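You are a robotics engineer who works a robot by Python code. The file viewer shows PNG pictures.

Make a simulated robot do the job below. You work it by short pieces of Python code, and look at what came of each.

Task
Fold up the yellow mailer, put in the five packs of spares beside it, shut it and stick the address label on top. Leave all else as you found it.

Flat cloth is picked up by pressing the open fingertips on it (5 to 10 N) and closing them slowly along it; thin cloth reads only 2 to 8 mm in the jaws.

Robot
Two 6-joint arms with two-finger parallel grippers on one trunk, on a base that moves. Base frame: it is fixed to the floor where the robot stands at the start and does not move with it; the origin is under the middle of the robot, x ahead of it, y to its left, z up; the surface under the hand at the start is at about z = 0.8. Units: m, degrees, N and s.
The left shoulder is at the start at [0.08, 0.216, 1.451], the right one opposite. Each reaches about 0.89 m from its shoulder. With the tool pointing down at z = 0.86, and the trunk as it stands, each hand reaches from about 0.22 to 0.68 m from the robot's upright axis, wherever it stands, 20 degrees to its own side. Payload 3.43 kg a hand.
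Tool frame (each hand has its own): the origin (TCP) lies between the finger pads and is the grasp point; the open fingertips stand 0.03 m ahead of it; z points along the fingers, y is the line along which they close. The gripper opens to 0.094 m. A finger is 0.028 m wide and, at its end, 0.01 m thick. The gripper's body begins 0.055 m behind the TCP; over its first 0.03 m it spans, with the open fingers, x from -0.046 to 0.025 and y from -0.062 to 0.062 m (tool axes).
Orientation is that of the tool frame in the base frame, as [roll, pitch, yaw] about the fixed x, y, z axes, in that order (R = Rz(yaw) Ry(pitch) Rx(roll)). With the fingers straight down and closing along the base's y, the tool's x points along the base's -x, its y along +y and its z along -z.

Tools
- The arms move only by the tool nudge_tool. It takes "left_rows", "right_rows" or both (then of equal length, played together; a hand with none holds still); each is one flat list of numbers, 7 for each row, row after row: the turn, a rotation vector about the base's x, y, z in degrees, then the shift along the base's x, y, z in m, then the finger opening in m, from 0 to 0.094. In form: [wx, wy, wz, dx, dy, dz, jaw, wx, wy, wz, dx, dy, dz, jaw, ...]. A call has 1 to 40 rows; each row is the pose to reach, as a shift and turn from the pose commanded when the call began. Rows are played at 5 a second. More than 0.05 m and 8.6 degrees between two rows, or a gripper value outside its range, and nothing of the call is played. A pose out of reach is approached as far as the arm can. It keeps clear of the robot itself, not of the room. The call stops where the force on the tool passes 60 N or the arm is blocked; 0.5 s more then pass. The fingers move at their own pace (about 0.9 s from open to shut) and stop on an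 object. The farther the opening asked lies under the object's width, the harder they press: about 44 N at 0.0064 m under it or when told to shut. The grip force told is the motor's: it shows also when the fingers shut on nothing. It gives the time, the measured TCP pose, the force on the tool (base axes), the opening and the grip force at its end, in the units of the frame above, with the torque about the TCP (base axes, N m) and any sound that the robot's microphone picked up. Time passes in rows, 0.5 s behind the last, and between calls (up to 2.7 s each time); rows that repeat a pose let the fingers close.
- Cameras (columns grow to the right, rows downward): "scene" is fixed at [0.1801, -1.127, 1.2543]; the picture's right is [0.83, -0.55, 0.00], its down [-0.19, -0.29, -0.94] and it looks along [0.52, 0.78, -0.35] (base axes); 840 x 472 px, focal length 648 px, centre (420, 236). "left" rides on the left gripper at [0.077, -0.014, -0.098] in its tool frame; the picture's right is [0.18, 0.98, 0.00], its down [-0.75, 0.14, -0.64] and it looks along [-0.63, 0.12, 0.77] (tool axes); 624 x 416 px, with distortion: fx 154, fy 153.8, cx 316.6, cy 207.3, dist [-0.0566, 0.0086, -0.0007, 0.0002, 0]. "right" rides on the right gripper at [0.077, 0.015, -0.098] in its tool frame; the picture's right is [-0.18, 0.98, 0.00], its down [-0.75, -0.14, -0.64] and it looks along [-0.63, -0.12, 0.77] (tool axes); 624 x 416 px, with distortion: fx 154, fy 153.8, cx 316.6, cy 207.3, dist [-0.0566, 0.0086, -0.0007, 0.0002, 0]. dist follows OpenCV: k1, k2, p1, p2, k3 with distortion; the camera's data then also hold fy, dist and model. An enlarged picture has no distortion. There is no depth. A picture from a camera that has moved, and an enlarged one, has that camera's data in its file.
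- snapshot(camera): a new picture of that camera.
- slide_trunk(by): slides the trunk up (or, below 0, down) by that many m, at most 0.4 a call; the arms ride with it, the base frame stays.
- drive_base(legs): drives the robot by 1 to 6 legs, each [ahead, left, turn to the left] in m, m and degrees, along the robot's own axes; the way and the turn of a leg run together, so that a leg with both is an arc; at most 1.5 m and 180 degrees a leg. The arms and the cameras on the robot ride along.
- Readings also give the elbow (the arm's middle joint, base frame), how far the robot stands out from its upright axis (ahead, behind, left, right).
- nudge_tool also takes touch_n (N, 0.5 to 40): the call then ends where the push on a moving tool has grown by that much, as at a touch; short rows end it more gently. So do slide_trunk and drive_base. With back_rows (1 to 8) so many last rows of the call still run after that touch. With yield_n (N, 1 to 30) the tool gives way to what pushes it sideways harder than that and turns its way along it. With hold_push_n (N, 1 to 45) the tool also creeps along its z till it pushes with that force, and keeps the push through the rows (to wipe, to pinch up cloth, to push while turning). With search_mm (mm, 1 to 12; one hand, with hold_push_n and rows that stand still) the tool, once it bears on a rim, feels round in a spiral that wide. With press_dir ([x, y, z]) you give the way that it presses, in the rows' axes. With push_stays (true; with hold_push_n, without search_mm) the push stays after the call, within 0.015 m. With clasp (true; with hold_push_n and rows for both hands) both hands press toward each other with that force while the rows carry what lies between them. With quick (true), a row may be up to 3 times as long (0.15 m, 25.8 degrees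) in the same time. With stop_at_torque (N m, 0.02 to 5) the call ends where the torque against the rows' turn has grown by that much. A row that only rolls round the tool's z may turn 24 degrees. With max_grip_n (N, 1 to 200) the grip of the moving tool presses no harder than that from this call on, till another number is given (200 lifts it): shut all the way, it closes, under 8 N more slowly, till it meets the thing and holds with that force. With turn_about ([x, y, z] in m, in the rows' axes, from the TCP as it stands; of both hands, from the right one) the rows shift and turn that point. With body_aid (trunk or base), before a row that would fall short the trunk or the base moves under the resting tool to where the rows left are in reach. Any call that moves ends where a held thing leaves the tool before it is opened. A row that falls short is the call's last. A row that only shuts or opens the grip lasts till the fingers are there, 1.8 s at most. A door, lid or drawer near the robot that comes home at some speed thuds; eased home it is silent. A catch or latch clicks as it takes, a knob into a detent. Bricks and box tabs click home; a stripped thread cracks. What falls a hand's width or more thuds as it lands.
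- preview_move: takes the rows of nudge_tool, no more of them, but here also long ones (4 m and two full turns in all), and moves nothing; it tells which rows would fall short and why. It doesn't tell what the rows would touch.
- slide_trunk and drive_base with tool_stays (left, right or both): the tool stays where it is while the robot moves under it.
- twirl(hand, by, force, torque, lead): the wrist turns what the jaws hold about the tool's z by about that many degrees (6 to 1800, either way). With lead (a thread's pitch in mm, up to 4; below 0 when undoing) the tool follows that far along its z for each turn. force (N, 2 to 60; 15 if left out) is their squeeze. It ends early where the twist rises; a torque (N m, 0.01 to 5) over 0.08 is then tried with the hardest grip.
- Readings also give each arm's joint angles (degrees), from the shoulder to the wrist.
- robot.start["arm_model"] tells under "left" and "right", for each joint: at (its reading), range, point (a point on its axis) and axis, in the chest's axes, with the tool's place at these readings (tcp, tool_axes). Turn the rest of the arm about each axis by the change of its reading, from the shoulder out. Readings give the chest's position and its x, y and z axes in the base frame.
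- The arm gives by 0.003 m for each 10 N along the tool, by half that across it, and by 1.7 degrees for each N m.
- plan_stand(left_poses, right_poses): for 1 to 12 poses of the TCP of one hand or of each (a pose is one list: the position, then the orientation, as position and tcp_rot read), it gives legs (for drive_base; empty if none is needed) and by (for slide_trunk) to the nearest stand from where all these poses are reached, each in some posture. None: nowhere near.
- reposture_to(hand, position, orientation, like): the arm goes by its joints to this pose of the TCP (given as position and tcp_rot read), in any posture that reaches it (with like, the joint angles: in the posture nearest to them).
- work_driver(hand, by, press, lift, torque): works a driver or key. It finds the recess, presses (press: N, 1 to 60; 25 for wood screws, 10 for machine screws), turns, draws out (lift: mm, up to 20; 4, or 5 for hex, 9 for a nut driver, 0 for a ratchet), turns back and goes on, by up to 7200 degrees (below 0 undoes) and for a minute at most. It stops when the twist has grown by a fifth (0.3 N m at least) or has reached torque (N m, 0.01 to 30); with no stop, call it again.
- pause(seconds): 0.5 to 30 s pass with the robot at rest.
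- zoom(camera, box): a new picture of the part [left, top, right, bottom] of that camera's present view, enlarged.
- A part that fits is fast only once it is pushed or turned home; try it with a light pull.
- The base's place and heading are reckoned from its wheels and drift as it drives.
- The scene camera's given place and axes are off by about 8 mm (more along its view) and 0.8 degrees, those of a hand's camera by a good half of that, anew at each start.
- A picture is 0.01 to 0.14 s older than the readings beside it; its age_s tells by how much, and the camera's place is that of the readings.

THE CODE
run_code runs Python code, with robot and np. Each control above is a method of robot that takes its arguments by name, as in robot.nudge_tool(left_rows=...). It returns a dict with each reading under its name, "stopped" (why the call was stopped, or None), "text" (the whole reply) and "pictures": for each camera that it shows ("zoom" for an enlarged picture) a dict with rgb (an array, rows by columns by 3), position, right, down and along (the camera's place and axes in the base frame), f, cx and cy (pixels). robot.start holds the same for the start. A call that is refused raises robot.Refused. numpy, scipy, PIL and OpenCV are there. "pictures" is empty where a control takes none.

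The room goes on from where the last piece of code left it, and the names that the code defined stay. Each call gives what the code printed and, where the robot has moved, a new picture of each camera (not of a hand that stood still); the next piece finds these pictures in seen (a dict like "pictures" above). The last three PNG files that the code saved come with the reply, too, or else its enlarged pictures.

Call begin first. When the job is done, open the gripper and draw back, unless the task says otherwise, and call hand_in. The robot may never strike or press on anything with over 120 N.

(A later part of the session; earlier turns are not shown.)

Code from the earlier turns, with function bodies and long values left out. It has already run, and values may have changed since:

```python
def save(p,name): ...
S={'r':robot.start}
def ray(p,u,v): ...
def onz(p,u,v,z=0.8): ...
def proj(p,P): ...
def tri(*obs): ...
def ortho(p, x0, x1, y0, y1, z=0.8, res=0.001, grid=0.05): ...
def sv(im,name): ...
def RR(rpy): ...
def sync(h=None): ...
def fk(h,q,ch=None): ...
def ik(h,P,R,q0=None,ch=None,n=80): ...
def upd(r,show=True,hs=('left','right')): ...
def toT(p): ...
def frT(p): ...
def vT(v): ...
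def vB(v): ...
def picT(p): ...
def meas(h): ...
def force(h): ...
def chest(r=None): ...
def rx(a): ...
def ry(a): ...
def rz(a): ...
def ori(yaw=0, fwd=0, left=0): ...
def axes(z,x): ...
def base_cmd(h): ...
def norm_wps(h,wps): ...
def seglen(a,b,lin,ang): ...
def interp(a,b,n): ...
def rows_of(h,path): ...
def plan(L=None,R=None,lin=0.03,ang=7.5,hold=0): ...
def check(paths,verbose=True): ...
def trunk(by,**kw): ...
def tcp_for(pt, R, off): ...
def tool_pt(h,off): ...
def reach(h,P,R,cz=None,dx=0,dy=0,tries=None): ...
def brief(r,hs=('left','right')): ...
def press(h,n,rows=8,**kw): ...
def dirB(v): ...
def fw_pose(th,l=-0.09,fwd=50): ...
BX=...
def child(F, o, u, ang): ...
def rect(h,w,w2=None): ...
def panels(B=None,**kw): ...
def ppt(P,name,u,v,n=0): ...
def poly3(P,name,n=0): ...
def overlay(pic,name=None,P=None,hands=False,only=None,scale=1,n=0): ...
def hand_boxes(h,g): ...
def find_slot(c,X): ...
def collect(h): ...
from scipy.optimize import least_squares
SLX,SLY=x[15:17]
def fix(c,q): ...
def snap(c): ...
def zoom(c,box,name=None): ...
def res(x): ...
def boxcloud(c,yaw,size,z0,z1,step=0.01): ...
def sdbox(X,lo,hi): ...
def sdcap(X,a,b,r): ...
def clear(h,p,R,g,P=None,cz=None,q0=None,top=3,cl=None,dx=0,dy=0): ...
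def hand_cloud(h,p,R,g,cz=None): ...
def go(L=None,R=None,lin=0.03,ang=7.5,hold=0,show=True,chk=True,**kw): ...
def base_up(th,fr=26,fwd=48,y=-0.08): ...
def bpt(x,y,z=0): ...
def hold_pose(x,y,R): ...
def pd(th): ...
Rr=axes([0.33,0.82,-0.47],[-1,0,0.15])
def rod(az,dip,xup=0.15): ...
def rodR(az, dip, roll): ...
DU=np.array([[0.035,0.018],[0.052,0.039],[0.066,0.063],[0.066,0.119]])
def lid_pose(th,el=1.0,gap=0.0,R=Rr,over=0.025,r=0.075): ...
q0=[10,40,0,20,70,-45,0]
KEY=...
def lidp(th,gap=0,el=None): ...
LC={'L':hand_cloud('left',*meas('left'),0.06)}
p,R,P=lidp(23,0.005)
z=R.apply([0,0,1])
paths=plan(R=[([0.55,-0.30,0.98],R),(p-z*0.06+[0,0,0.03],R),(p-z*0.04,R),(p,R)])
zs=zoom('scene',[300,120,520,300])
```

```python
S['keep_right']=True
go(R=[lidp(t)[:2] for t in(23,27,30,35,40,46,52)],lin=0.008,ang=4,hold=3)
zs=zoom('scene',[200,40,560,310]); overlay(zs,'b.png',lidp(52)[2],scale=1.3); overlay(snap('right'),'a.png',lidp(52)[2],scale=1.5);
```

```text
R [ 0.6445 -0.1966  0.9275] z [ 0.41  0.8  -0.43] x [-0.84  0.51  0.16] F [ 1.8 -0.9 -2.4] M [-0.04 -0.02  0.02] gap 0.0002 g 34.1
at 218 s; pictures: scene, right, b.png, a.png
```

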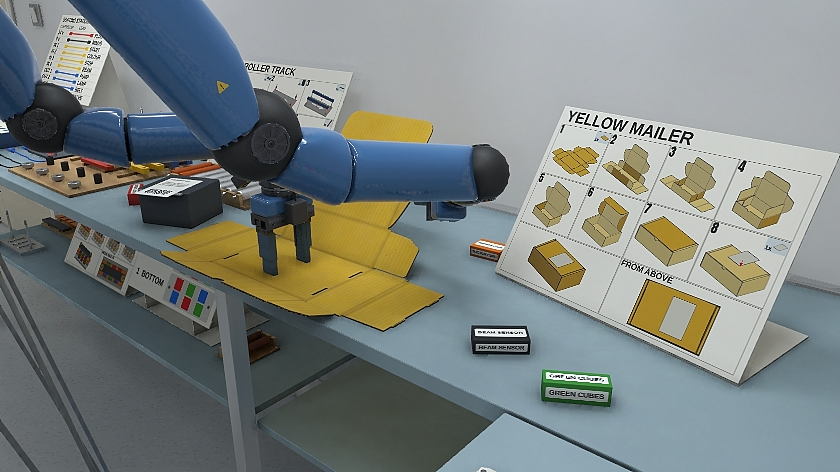

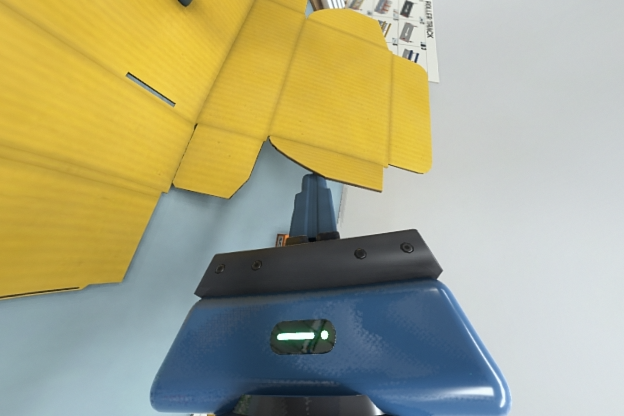

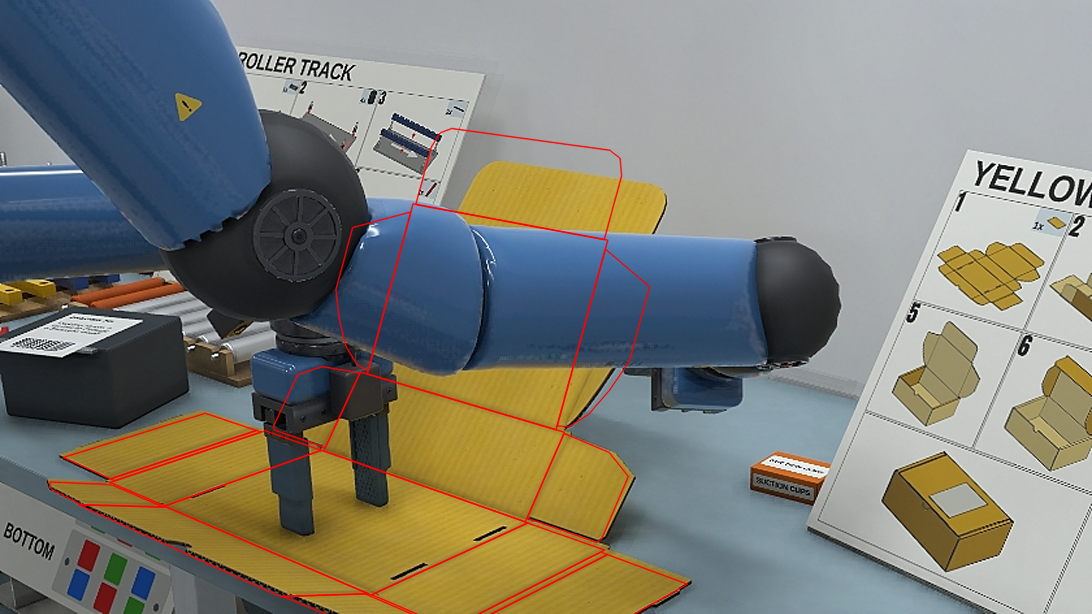

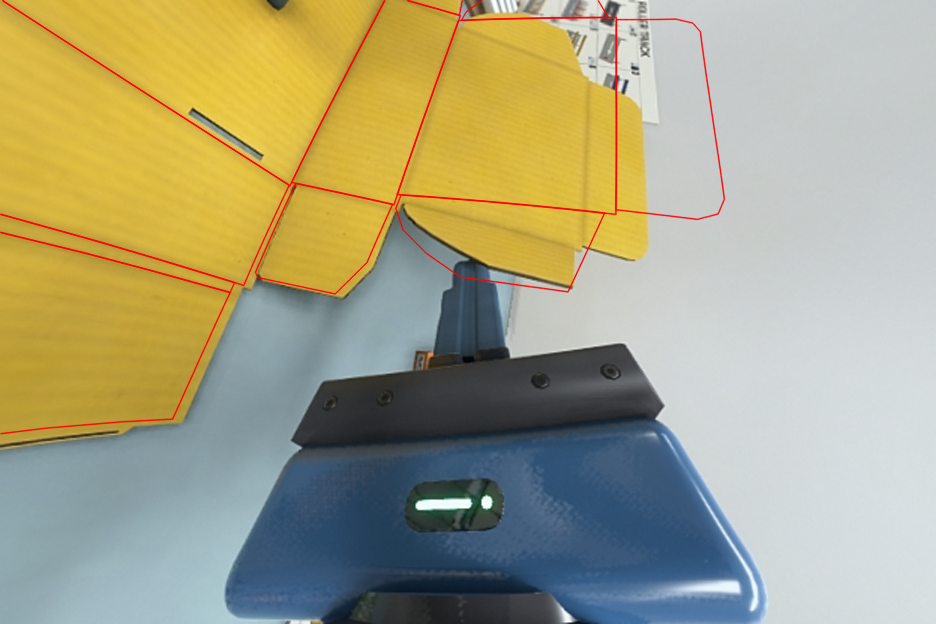

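```python
def fit(obs,keys,B=None,prior=None,apply=False):
    B=dict(B or BX); x0=[B['c'][0] if k=='cx' else B['c'][1] if k=='cy' else B[k] for k in keys]
    def mk(x):
        D=dict(B); D['c']=B['c'].copy()
        for k,v in zip(keys,x):
            if k=='cx': D['c'][0]=v
            elif k=='cy': D['c'][1]=v
            else: D[k]=v
        return D
    def res(x):
        P=panels(mk(x)); out=[]
        for pic,nm,uvn,px in obs:
            X=ppt(P,nm,*uvn); o,d=ray(pic,*px); v=X-o; out+=list((v-d*(v@d))*1000)
        return np.r_[out,[(a-b)*(20 if k in('cx','cy') else 0.01) for a,b,k in zip(x,x0,keys)]]
    f=least_squares(res,x0,x_scale=[0.001 if k in('cx','cy') else 1 for k in keys]); D=mk(f.x)
    print({k:round(float(v),4 if k in('cx','cy') else 1) for k,v in zip(keys,f.x)},'err mm',np.round(np.linalg.norm(f.fun[:3*len(obs)].reshape(-1,3),axis=1),1))
    if apply: BX.update(D)
    return D
pr=snap('right'); n_=0.0015
D=fit([(pr,'dR',(0.066,0.119,0),(382,191)),(pr,'lid',(0.149,-0.1085,n_),(388,165)),(pr,'lid',(0.002,-0.1085,n_),(269,137)),(pr,'eBR',(0.072,0.056,n_),(228,198)),(pr,'eBR',(0.072,0.006,n_),(174,186)),
(pr,'base',(SLX,-SLY,n_),(151,89.5)),(zs,'tuck',(0.063,-0.099,0),(662/1.3,189/1.3)),(zs,'tuck',(0.063,0.099,0),(485/1.3,166/1.3))],['back','lid','dR','cx','cy','yaw'],B=dict(BX,back=50,dR=30))
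overlay(pr,'a.png',panels(D),scale=1.5,hands=False); print(clear('right',*meas('right'),0,panels(D))); print(panels(D)['dR'][0][:3,:3].T@(tool_pt('right',[0,0,0.03])-panels(D)['dR'][0][:3,3]))
```

```text
{'back': 45.6, 'lid': 4.9, 'dR': 37.8, 'cx': 0.4968, 'cy': -0.0151, 'yaw': 1.5} err mm [2.5 0.8 1.9 0.7 0.4 2.3 1.6 2. ]
(np.float64(0.0), [17, 27, 0, 53, 66, -77, 6], {'f': (1, 'dR'), 'F': (9, 'dR'), 'body': (67, 'dR')})
[ 0.0522  0.0641 -0.0191]
at 218 s; pictures: a.png
```

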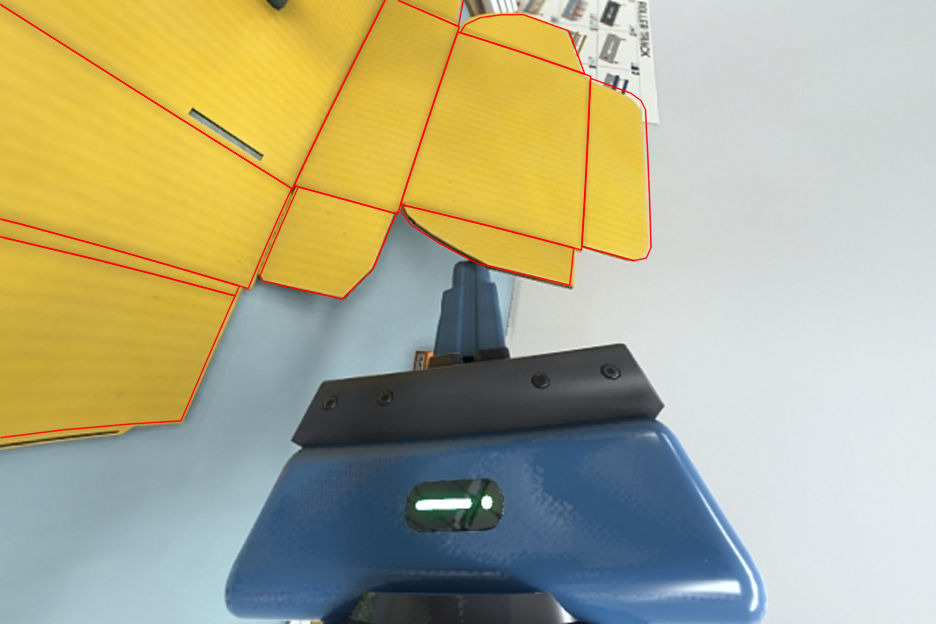

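```python
BX.update(c=D['c'],yaw=D['yaw'],back=46,lid=5,dR=38)
KEY=np.array([(46,64,24,0.068,38),(55,69,21,0.075,33),(65,75,19,0.085,28),(80,82,18,0.095,25),(100,85,15,0.10,25),(130,85,15,0.10,25)],float)
def lidp(th,gap=0,lid=6,u=0.022):
    az,dip,r,dr=[np.interp(th,KEY[:,0],KEY[:,i]) for i in(1,2,3,4)]
    R=rodR(az,dip,-80); P=panels(back=th,lid=lid,dR=dr); n=P['dR'][0][:3,2]
    ml=R.inv().apply(n); rad=abs(ml[0])*0.014+abs(ml[1])*0.010+0.0015
    return tcp_for(ppt(P,'dR',u,r,-rad-gap),R,[0,0,0.03]),R,P
for th in(46,55,65,80,100,118):
    p,R,P=lidp(th); print(th,np.round(p,3),clear('right',p,R,0,P,top=5),clear('right',p,R,0,cl=LC,top=1)[2])
go(R=[lidp(t)[:2] for t in(46,50,55,60,65,70,78)],lin=0.008,ang=4,hold=3)
zs=zoom('scene',[200,40,560,310]); overlay(zs,'b.png',lidp(78)[2],scale=1.3); pr=snap('right'); overlay(pr,'a.png',lidp(78)[2],scale=1.5); print(force('left'))
```

```text
46 [ 0.659 -0.172  0.92 ] (np.float64(0.0001), [14, 31, 0, 45, 69, -74, 2], {'F': (-1, 'dR'), 'f': (0, 'dR'), 'body': (37, 'dR'), 'house': (67, 'dR'), 'bbox': (76, 'dR')}) {'bbox': (83, 'board')}
55 [ 0.648 -0.174  0.937] (np.float64(0.0001), [15, 31, 0, 45, 71, -80, 0], {'F': (0, 'dR'), 'f': (1, 'dR'), 'body': (35, 'dR'), 'house': (65, 'dR'), 'bbox': (76, 'dR')}) {'bbox': (91, 'board')}
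65 [ 0.633 -0.175  0.957] (np.float64(0.0001), [16, 32, 0, 47, 71, -88, -1], {'f': (1, 'dR'), 'F': (1, 'dR'), 'body': (35, 'dR'), 'house': (65, 'dR'), 'cam': (78, 'dR')}) {'bbox': (105, 'board')}
80 [ 0.597 -0.176  0.978] (np.float64(0.0), [17, 28, 0, 57, 71, -97, 2], {'f': (1, 'dR'), 'F': (5, 'dR'), 'body': (39, 'dR'), 'house': (69, 'dR'), 'cam': (78, 'dR')}) {'f': (101, 'L')}
100 [ 0.54  -0.178  0.98 ] (np.float64(0.0), [20, 20, 0, 68, 74, -104, 4], {'f': (2, 'dR'), 'F': (8, 'dR'), 'body': (46, 'dR'), 'house': (76, 'dR'), 'cam': (81, 'dR')}) {'f': (71, 'L')}
118 [ 0.489 -0.18   0.961] (np.float64(0.0), [22, 12, 0, 76, 74, -106, 3], {'f': (0, 'dR'), 'F': (9, 'dR'), 'body': (49, 'dR'), 'house': (79, 'dR'), 'cam': (85, 'dR')}) {'f': (66, 'L')}
  R [ 0.5998 -0.1747  0.9788] z [ 0.14  0.94 -0.31] x [-0.97  0.2   0.17] F [-0.5  0.8 -0.1] M [ 0.02 -0.03  0.  ] gap 0.0002 g 34.2
[-2.5509  4.1645 23.1   ]
at 222 s; pictures: scene, right, b.png, a.png
```

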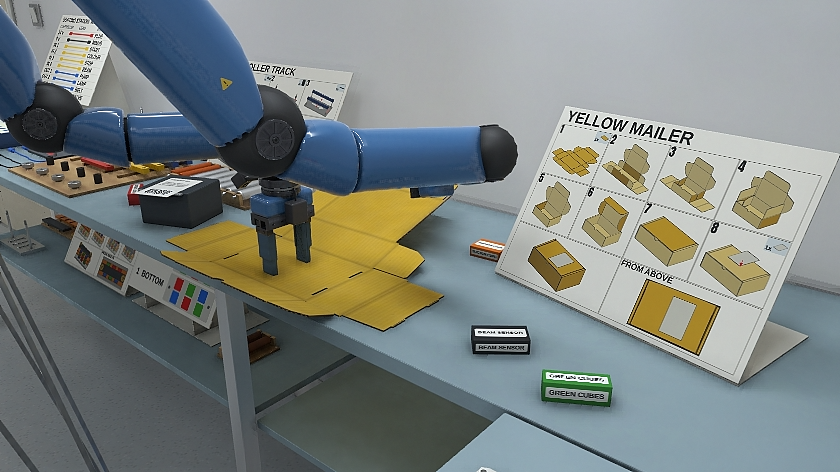

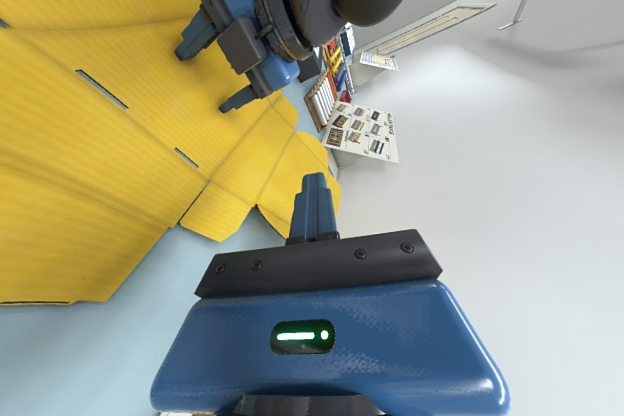

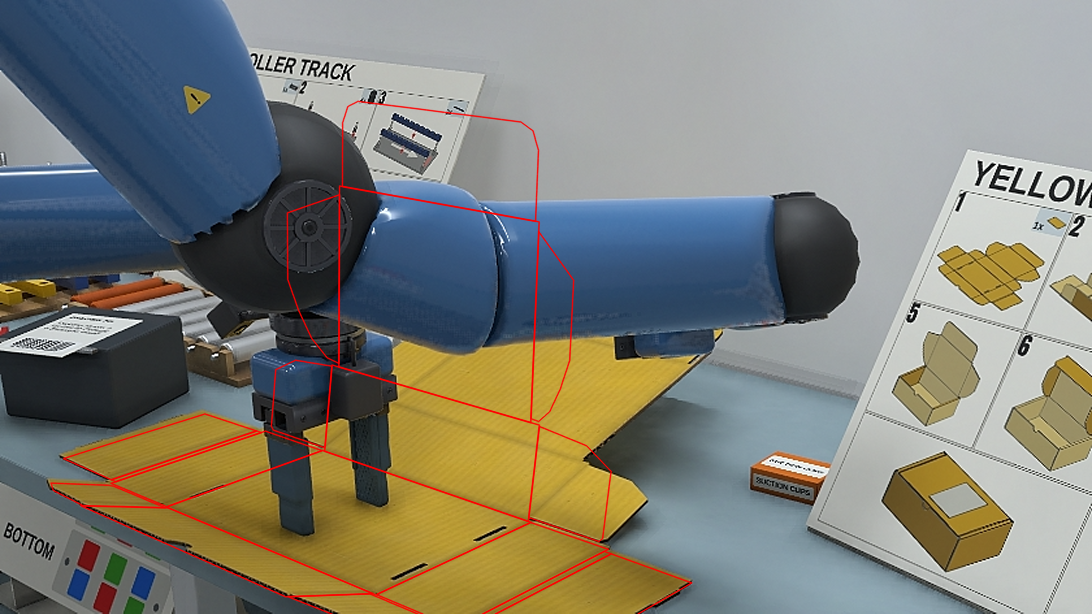

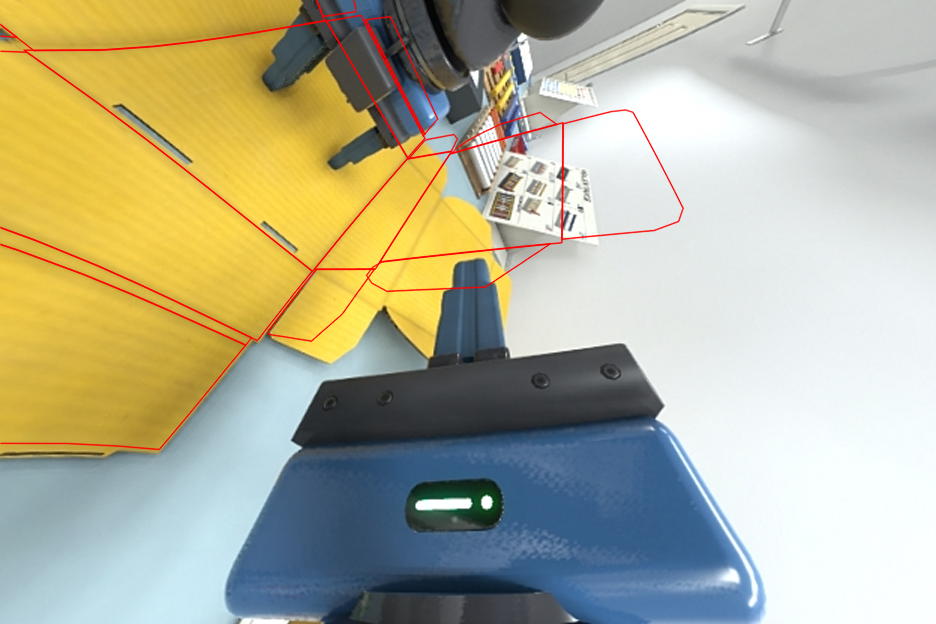

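```python
S['keep_right']=False
go(R=[([0.55,-0.26,0.98],None),([0.52,-0.26,0.97],ori(0,15,10))])
zs=zoom('scene',[280,110,520,290],'b.png'); pr=zoom('right',[280,60,520,220],'a.png')
overlay(pr,'c.png',panels(back=28,lid=-1,dR=30),scale=1.5);
```

```text
R [ 0.5212 -0.2602  0.9685] z [ 0.26  0.17 -0.95] x [-0.96  0.04 -0.26] F [0.  0.5 0.3] M [-0.04 -0.01 -0.01] gap 0.0002 g 34.2
at 225 s; pictures: scene, right, b.png, a.png, c.png
```

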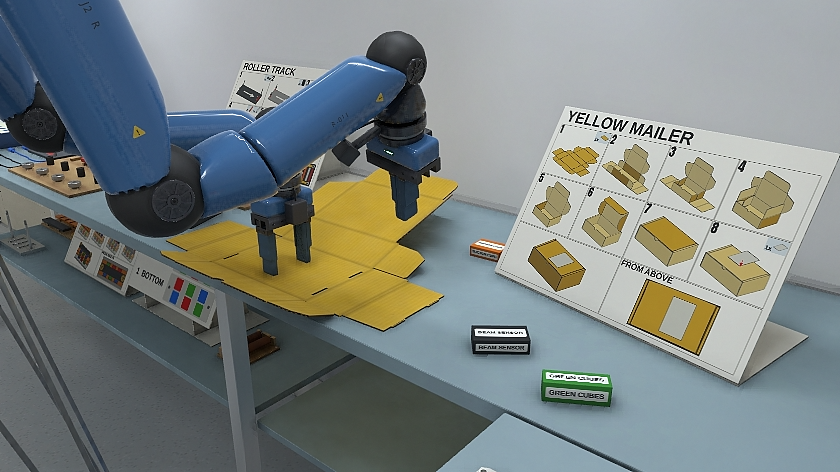

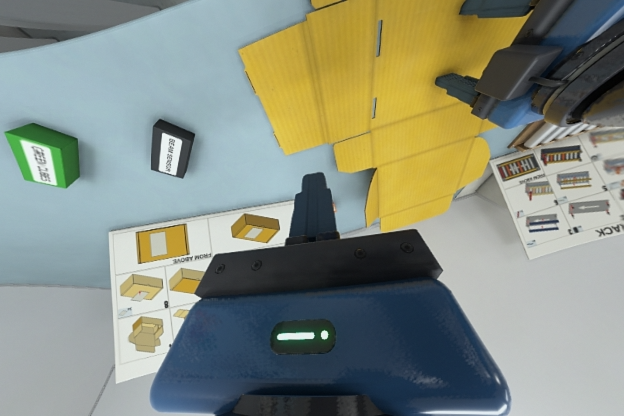

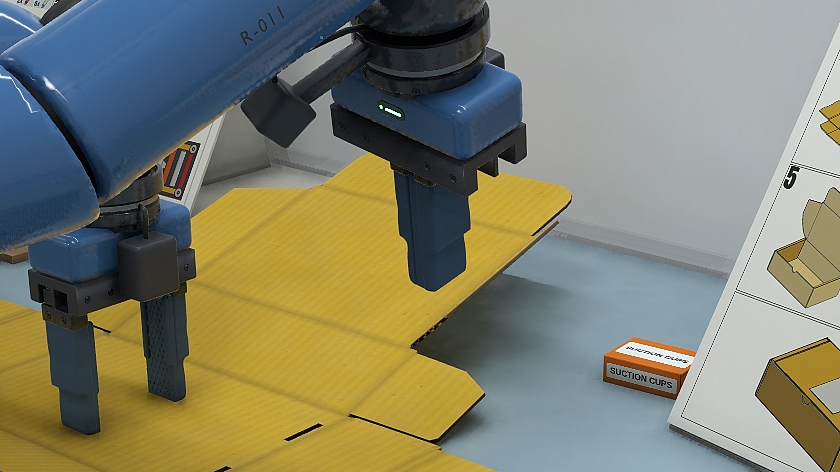

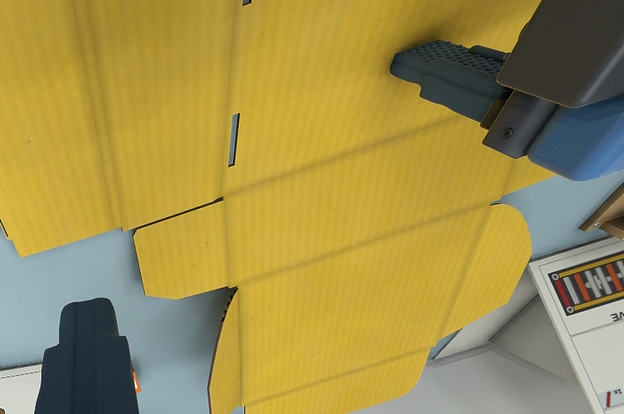

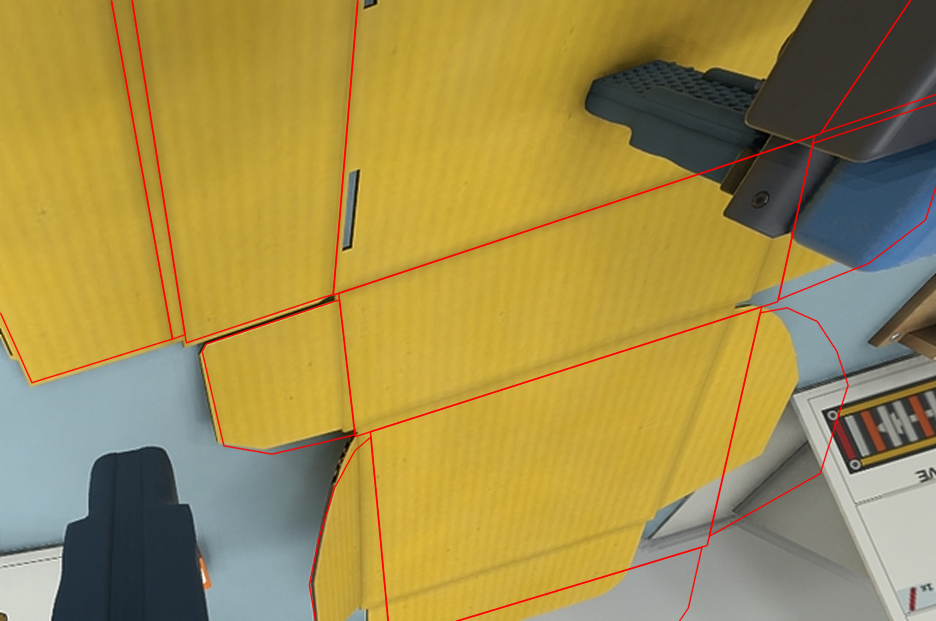

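```python
D=fit([(pr,'lid',(0.149,-0.1085,n_),(244,406)),(pr,'lid',(0.002,-0.1085,n_),(237,288)),(pr,'lid',(0.149,0.1085,n_),(437,346)),(pr,'eBR',(0.072,0.056,n_),(146,294)),(pr,'eBR',(0.072,0.006,n_),(135,234)),(pr,'dR',(0.066,0.063,0),(208,388)),
(pr,'base',(SLX,-SLY,n_),(234,140)),(zs,'tuck',(0.063,-0.099,0),(570,191)),(zs,'dR',(0.066,0.119,0),(557,222)),(zs,'dL',(0.066,0.119,n_),(233,188))],['back','lid','dR','cx','cy','yaw'],B=dict(BX,back=22,dR=35),apply=True)
def fork(th,lid,zdir,u=0.03,r=0.075,side=-1):
    P=panels(back=th,lid=lid); Fl=P['lid'][0]; z=np.array(zdir,float); z/=np.linalg.norm(z)
    dr=np.degrees(np.arctan2(-z@Fl[:3,2],z@Fl[:3,1])); P=panels(back=th,lid=lid,dR=dr); F=P['dR'][0]
    x=np.cross(F[:3,2],z); x*=side*np.sign(x@F[:3,1]); R=axes(z,x)
    return tcp_for(ppt(P,'dR',u,r),R,[0,0,0.03]),R,P,dr
for side in(-1,1):
  for zd in([0.68,0.68,-0.27],[0.62,0.70,-0.35]):
    for th,lid,g in((BX['back'],BX['lid'],0.025),(45,3,0.005),(80,6,0.005),(118,6,0.005)):
        p,R,P,dr=fork(th,lid,zd,side=side); print(side,th,round(dr),np.round(p,3),clear('right',p,R,g,P,top=6,q0=[10,30,0,40,70,-60,-20 if side<0 else 160]))
```

```text
{'back': 61.5, 'lid': -55.4, 'dR': 36.1, 'cx': 0.5445, 'cy': 0.0087, 'yaw': -13.6} err mm [ 34.7  23.   64.3  10.   10.3  13.6  20.7  42.   14.3 141.4]
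-1 61.52451199250081 21 [ 0.672 -0.188  0.894] (np.float64(0.0), [14, 25, 0, 44, 85, -56, -31], {'F': (11, 'dR'), 'f': (11, 'dR'), 'body': (32, 'eBR'), 'house': (46, 'eBR'), 'cam': (52, 'eBR'), 'bbox': (74, 'dR')})
-1 45 34 [ 0.654 -0.181  0.929] (np.float64(0.0), [13, 18, 0, 62, 78, -57, -57], {'f': (1, 'dR'), 'F': (1, 'dR'), 'body': (46, 'dR'), 'cam': (62, 'iR'), 'bbox': (72, 'dR'), 'house': (76, 'dR')})
-1 80 32 [ 0.569 -0.16   0.958] (np.float64(0.0), [13, 1, 0, 89, 71, -60, -76], {'F': (1, 'dR'), 'f': (1, 'dR'), 'body': (38, 'dR'), 'bbox': (58, 'dR'), 'house': (68, 'dR'), 'cam': (77, 'iR')})
-1 118 18 [ 0.484 -0.143  0.932] (np.float64(0.0), [14, -12, 0, 97, 74, -59, -119], {'f': (1, 'dR'), 'F': (1, 'dR'), 'body': (30, 'dR'), 'cam': (49, 'iR'), 'bbox': (54, 'dR'), 'house': (60, 'dR')})
-1 61.52451199250081 26 [ 0.674 -0.188  0.898] (np.float64(0.0), [14, 26, 0, 46, 76, -59, -25], {'F': (11, 'dR'), 'f': (11, 'dR'), 'body': (41, 'eBR'), 'house': (57, 'eBR'), 'cam': (61, 'eBR'), 'bbox': (75, 'dR')})
-1 45 34 [ 0.656 -0.181  0.931] (np.float64(0.0), [14, 20, 0, 63, 71, -61, -51], {'F': (1, 'dR'), 'f': (1, 'dR'), 'body': (47, 'dR'), 'bbox': (69, 'dR'), 'cam': (75, 'iR'), 'house': (77, 'dR')})
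-1 80 29 [ 0.572 -0.162  0.961] (np.float64(0.0), [14, 4, 0, 90, 66, -66, -72], {'f': (1, 'dR'), 'F': (1, 'dR'), 'body': (35, 'dR'), 'bbox': (56, 'dR'), 'house': (65, 'dR'), 'cam': (89, 'iR')})
-1 118 11 [ 0.488 -0.145  0.936] (np.float64(0.0), [14, -9, 0, 99, 67, -65, -116], {'f': (1, 'dR'), 'F': (1, 'dR'), 'body': (30, 'dR'), 'bbox': (54, 'dR'), 'house': (60, 'dR'), 'cam': (64, 'iR')})
1 61.52451199250081 21 [ 0.672 -0.188  0.894] (np.float64(0.0), [14, 25, 0, 44, 85, -56, 149], {'F': (11, 'dR'), 'f': (11, 'dR'), 'body': (13, 'eBR'), 'bbox': (36, 'eBR'), 'house': (42, 'eBR'), 'cam': (54, 'board')})
1 45 34 [ 0.654 -0.181  0.929] (np.float64(0.0), [13, 18, 0, 62, 78, -57, 123], {'f': (1, 'dR'), 'F': (1, 'dR'), 'body': (46, 'dR'), 'bbox': (63, 'eBR'), 'house': (76, 'dR'), 'cam': (85, 'dR')})
1 80 32 [ 0.569 -0.16   0.958] (np.float64(0.0), [13, 1, 0, 89, 71, -60, 104], {'F': (1, 'dR'), 'f': (1, 'dR'), 'body': (39, 'dR'), 'house': (68, 'dR'), 'cam': (73, 'dR'), 'bbox': (74, 'dR')})
1 118 18 [ 0.484 -0.143  0.932] (np.float64(0.0), [14, -12, 0, 97, 74, -59, 61], {'f': (1, 'dR'), 'F': (1, 'dR'), 'body': (30, 'dR'), 'house': (60, 'dR'), 'cam': (73, 'dR'), 'bbox': (73, 'dR')})
1 61.52451199250081 26 [ 0.674 -0.188  0.898] (np.float64(0.0), [14, 26, 0, 46, 76, -59, 155], {'F': (11, 'dR'), 'f': (11, 'dR'), 'body': (23, 'eBR'), 'bbox': (46, 'eBR'), 'cam': (51, 'board'), 'house': (52, 'eBR')})
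1 45 34 [ 0.656 -0.181  0.931] (np.float64(0.0), [14, 20, 0, 63, 71, -61, 129], {'F': (1, 'dR'), 'f': (1, 'dR'), 'body': (47, 'dR'), 'bbox': (73, 'eBR'), 'house': (77, 'dR'), 'cam': (81, 'dR')})
1 80 29 [ 0.572 -0.162  0.961] (np.float64(0.0), [14, 4, 0, 90, 66, -66, 108], {'f': (1, 'dR'), 'F': (1, 'dR'), 'body': (36, 'dR'), 'house': (65, 'dR'), 'cam': (73, 'dR'), 'bbox': (75, 'dR')})
1 118 11 [ 0.488 -0.145  0.936] (np.float64(0.0), [14, -9, 0, 99, 67, -65, 64], {'f': (1, 'dR'), 'F': (1, 'dR'), 'body': (30, 'dR'), 'house': (60, 'dR'), 'bbox': (73, 'dR'), 'cam': (74, 'dR')})
at 225 s; pictures: none, as the robot has not moved
```

```python
BX.update(c=np.array([0.4968,-0.0151,0.8015]),yaw=1.5,back=22,lid=-1,dR=35)
D=fit([(pr,'lid',(0.149,-0.1085,n_),(244,406)),(pr,'lid',(0.002,-0.1085,n_),(237,288)),(pr,'lid',(0.149,0.1085,n_),(437,346)),(pr,'eBR',(0.072,0.056,n_),(146,294)),(pr,'eBR',(0.072,0.006,n_),(135,234)),(pr,'dR',(0.066,0.063,0),(208,388)),
(pr,'base',(SLX,-SLY,n_),(234,140)),(zs,'tuck',(0.063,-0.099,0),(570,191)),(zs,'dR',(0.066,0.119,0),(557,222)),(zs,'dL',(0.066,-0.119,n_),(233,188))],['back','lid','dR','cx','cy','yaw'],apply=True)
for side in(-1,):
  for zd in([0.68,0.68,-0.27],[0.62,0.70,-0.35],[0.72,0.62,-0.3]):
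    for th,lid,g in((BX['back'],BX['lid'],0.025),(45,3,0.005),(80,6,0.005),(118,6,0.005)):
        p,R,P,dr=fork(th,lid,zd,side=side); print(side,round(th),round(dr),np.round(p,3),clear('right',p,R,g,P,top=6,q0=[10,30,0,40,70,-60,-20 if side<0 else 160]))
```

```text
{'back': 19.5, 'lid': -2.7, 'dR': 40.0, 'cx': 0.4955, 'cy': -0.0169, 'yaw': 1.9} err mm [1.  2.9 1.4 0.6 1.6 2.3 1.1 1.2 1.  0.5]
-1 19 35 [ 0.692 -0.163  0.872] (np.float64(0.0002), [10, 39, 0, 12, 99, -53, -72], {'F': (11, 'dR'), 'f': (11, 'dR'), 'body': (27, 'eBR'), 'cam': (28, 'oR'), 'house': (37, 'eBR'), 'brk': (45, 'sR')})
-1 45 47 [ 0.642 -0.161  0.932] (np.float64(0.0), [11, 14, 0, 68, 76, -56, -60], {'F': (1, 'dR'), 'f': (1, 'dR'), 'body': (46, 'dR'), 'cam': (60, 'oR'), 'bbox': (74, 'dR'), 'house': (76, 'dR')})
-1 80 48 [ 0.552 -0.164  0.959] (np.float64(0.0002), [15, -1, 0, 92, 71, -61, -77], {'f': (1, 'dR'), 'F': (1, 'dR'), 'body': (39, 'dR'), 'bbox': (59, 'dR'), 'house': (69, 'dR'), 'cam': (78, 'iR')})
-1 118 33 [ 0.466 -0.171  0.928] (np.float64(0.0), [21, -13, 0, 98, 75, -66, -117], {'F': (1, 'dR'), 'f': (1, 'dR'), 'body': (28, 'dR'), 'cam': (46, 'table'), 'bbox': (55, 'dR'), 'house': (58, 'dR')})
-1 19 37 [ 0.694 -0.163  0.876] (np.float64(0.0001), [10, 36, 0, 24, 86, -54, -59], {'F': (11, 'dR'), 'f': (11, 'dR'), 'body': (37, 'eBR'), 'cam': (39, 'oR'), 'house': (49, 'eBR'), 'brk': (59, 'iR')})
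-1 45 46 [ 0.644 -0.162  0.935] (np.float64(0.0), [11, 16, 0, 68, 69, -60, -54], {'F': (1, 'dR'), 'f': (1, 'dR'), 'body': (46, 'dR'), 'cam': (72, 'iR'), 'bbox': (73, 'dR'), 'house': (76, 'dR')})
-1 80 44 [ 0.555 -0.165  0.961] (np.float64(0.0), [15, 1, 0, 93, 66, -67, -73], {'f': (1, 'dR'), 'F': (1, 'dR'), 'body': (36, 'dR'), 'bbox': (57, 'dR'), 'house': (66, 'dR'), 'cam': (90, 'iR')})
-1 118 26 [ 0.47  -0.174  0.932] (np.float64(0.0), [21, -11, 0, 100, 68, -70, -116], {'F': (1, 'dR'), 'f': (1, 'dR'), 'body': (28, 'dR'), 'bbox': (56, 'dR'), 'house': (58, 'dR'), 'cam': (61, 'table')})
-1 19 40 [ 0.691 -0.16   0.875] (np.float64(0.0), [9, 28, 0, 37, 89, -47, -58], {'F': (11, 'dR'), 'f': (11, 'dR'), 'body': (27, 'eBR'), 'cam': (28, 'oR'), 'house': (38, 'eBR'), 'brk': (48, 'oR')})
-1 45 52 [ 0.639 -0.157  0.934] (np.float64(0.0001), [9, 12, 0, 73, 72, -51, -56], {'f': (1, 'dR'), 'F': (1, 'dR'), 'body': (46, 'dR'), 'cam': (64, 'oR'), 'bbox': (74, 'dR'), 'house': (76, 'dR')})
-1 80 52 [ 0.549 -0.16   0.96 ] (np.float64(0.0), [13, -3, 0, 96, 67, -56, -72], {'F': (1, 'dR'), 'f': (1, 'dR'), 'body': (38, 'dR'), 'bbox': (58, 'dR'), 'house': (68, 'dR'), 'cam': (82, 'iR')})
-1 118 37 [ 0.463 -0.169  0.928] (np.float64(0.0), [19, -15, 0, 101, 72, -60, -112], {'F': (1, 'dR'), 'f': (1, 'dR'), 'body': (27, 'dR'), 'cam': (49, 'table'), 'bbox': (56, 'dR'), 'house': (57, 'dR')})
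at 225 s; pictures: none, as the robot has not moved
```

```python
ZK=np.array([(19,0.68,0.65,-0.34),(45,0.58,0.74,-0.34),(80,0.50,0.80,-0.33),(130,0.58,0.76,-0.30)])
def fk_(th,lid): return fork(th,lid,[np.interp(th,ZK[:,0],ZK[:,i]) for i in(1,2,3)],u=0.026,r=0.08)
p,R,P,dr=fk_(BX['back'],BX['lid']); z=R.apply([0,0,1]); print(dr)
for d in(0,0.03,0.06,0.075): print(clear('right',p-z*d,R,0.024,top=5,q0=[10,30,0,40,70,-60,-20]))
go(R=[(p-z*0.075+[0,0,0.05],R,0.024),(p-z*0.075,R)],max_grip_n=200)
go(R=[(p,R)],lin=0.008,hold=1)
pr=snap('right'); overlay(pr,'a.png',scale=1.5);
```

```text
39.97490826391994
(np.float64(0.0002), [9, 32, 0, 32, 86, -49, -57], {'F': (10, 'dR'), 'f': (10, 'dR'), 'body': (34, 'eBR'), 'cam': (34, 'oR'), 'house': (41, 'eBR')})
(np.float64(0.0), [12, 25, 0, 46, 79, -52, -48], {'f': (10, 'dR'), 'F': (14, 'dR'), 'cam': (44, 'oR'), 'body': (45, 'eBR'), 'house': (59, 'table')})
(np.float64(0.0), [15, 20, 0, 55, 76, -56, -43], {'f': (18, 'dR'), 'F': (41, 'dR'), 'cam': (54, 'oR'), 'body': (63, 'table'), 'house': (68, 'iR')})
(np.float64(0.0), [16, 18, 0, 59, 74, -58, -41], {'f': (31, 'dR'), 'F': (53, 'eBR'), 'cam': (59, 'iR'), 'body': (68, 'table'), 'house': (71, 'iR')})
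  R [ 0.645  -0.2065  0.9017] z [ 0.68  0.65 -0.34] x [-0.69  0.42 -0.59] F [0.1 1.8 0.1] M [-0.02 -0.01  0.01] gap 0.024 g 0.0
  R [ 0.6988 -0.1589  0.8752] z [ 0.67  0.66 -0.34] x [-0.7   0.41 -0.58] F [0.4 0.1 0.1] M [-0.01 -0.04 -0.02] gap 0.024 g 0.1
at 230 s; pictures: scene, right, a.png
```

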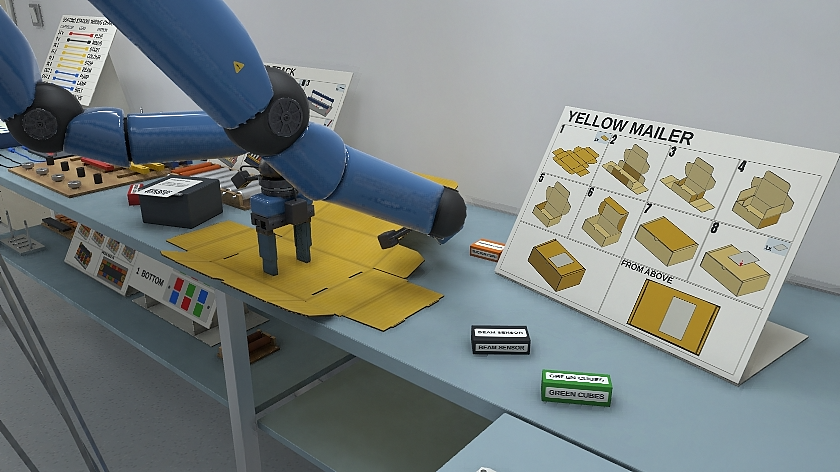

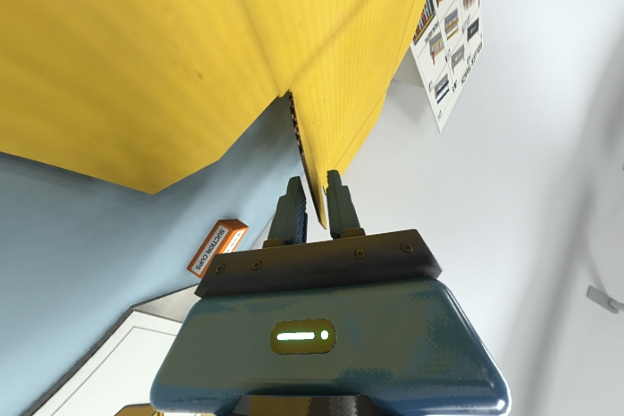

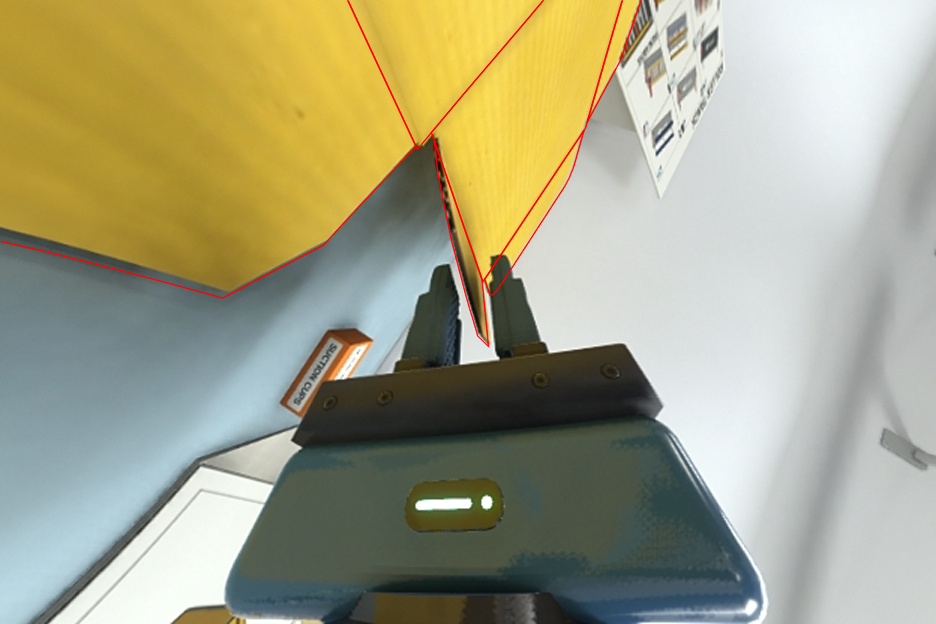

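```python
go(R=[(None,None,0.005)],hold=3)
S['keep_right']=True
go(R=[fk_(t,l)[:2] for t,l in((25,-1),(30,1),(37,3),(45,5),(52,5),(60,5))],lin=0.008,ang=4,hold=3)
P=fk_(60,5)[2]
zs=zoom('scene',[200,40,560,310]); overlay(zs,'b.png',P,scale=1.3); pr=snap('right'); overlay(pr,'a.png',P,scale=1.5); print(force('left'))
```

```text
R [ 0.6986 -0.1588  0.8755] z [ 0.68  0.65 -0.34] x [-0.7   0.41 -0.59] F [-0.7  0.  -0.3] M [ 0.01 -0.   -0.03] gap 0.0068 g 12.7
  R [ 0.6127 -0.1619  0.9504] z [ 0.55  0.76 -0.34] x [-0.47 -0.05 -0.88] F [ -1.6   3.6 -11.6] M [ 0.2   0.19 -0.15] gap 0.0071 g 14.8
[-0.6615 -2.307  22.9   ]
at 236 s; pictures: scene, right, left, b.png, a.png
```

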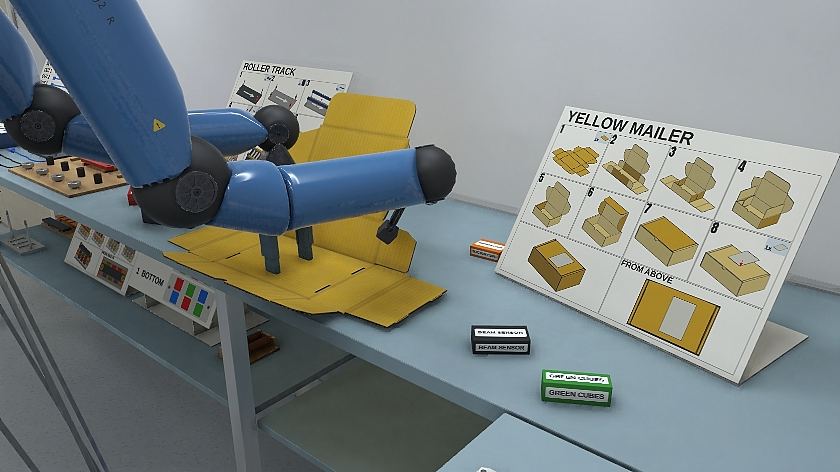

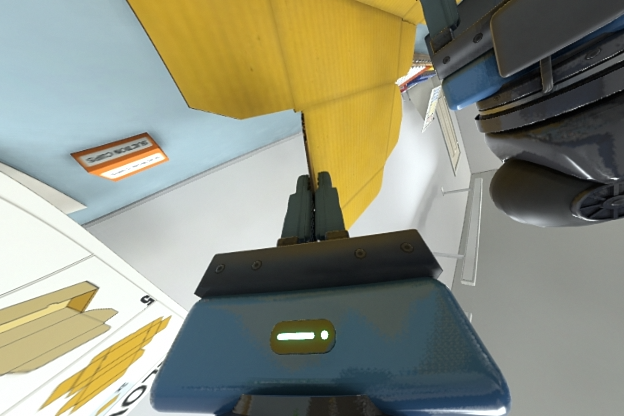

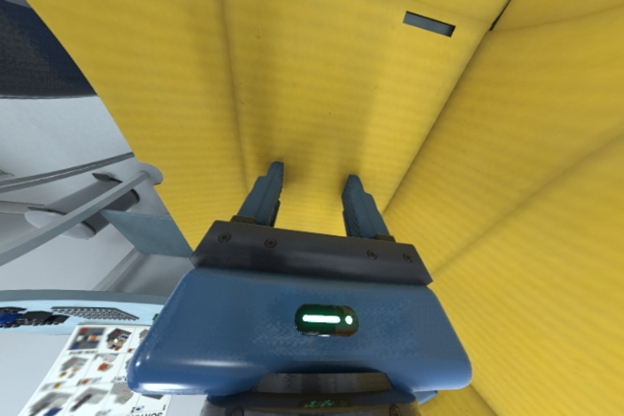

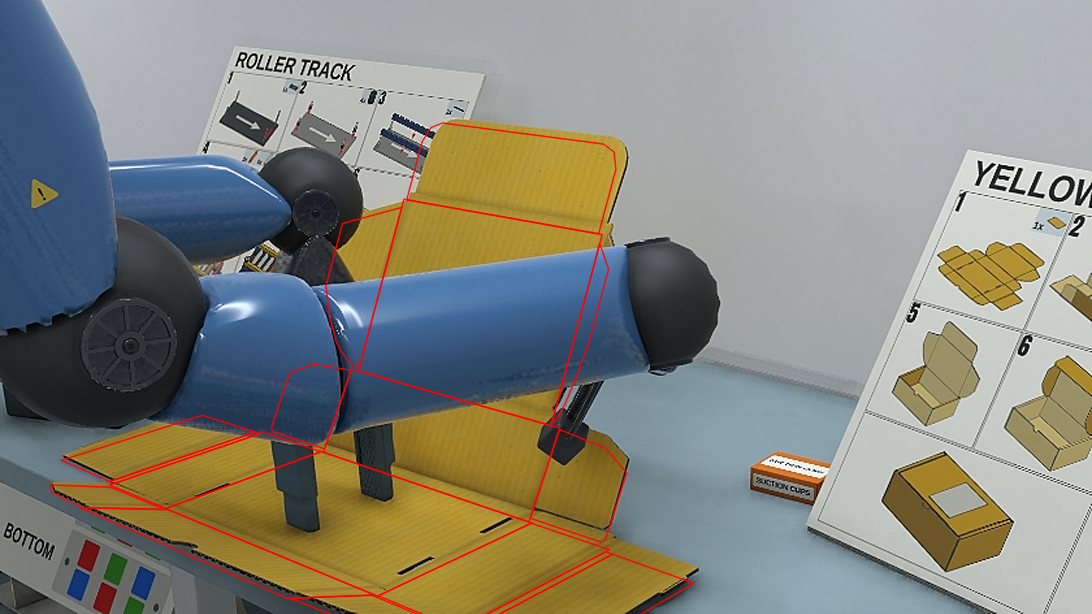

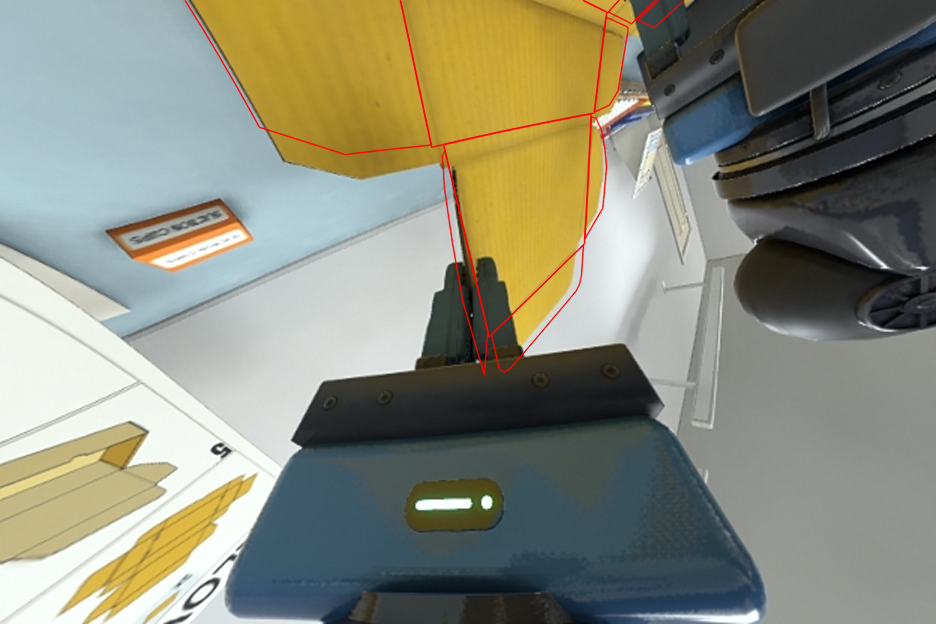

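```python
go(R=[(None,None,0.0105)],hold=4); print(force('left'))
zs=zoom('scene',[200,40,560,340]); overlay(zs,'b.png',P,scale=1.3); pr=snap('right'); overlay(pr,'a.png',P,scale=1.5); overlay(snap('left'),'c.png',P,scale=1.5);
```

```text
R [ 0.6133 -0.1619  0.9506] z [ 0.55  0.76 -0.34] x [-0.47 -0.05 -0.88] F [ 1.2 -1.3  1.3] M [-0.01 -0.01 -0.09] gap 0.0105 g 1.2
[ 3.3913 -1.5966 20.5   ]
at 237 s; pictures: scene, right, left, b.png, a.png, c.png
```

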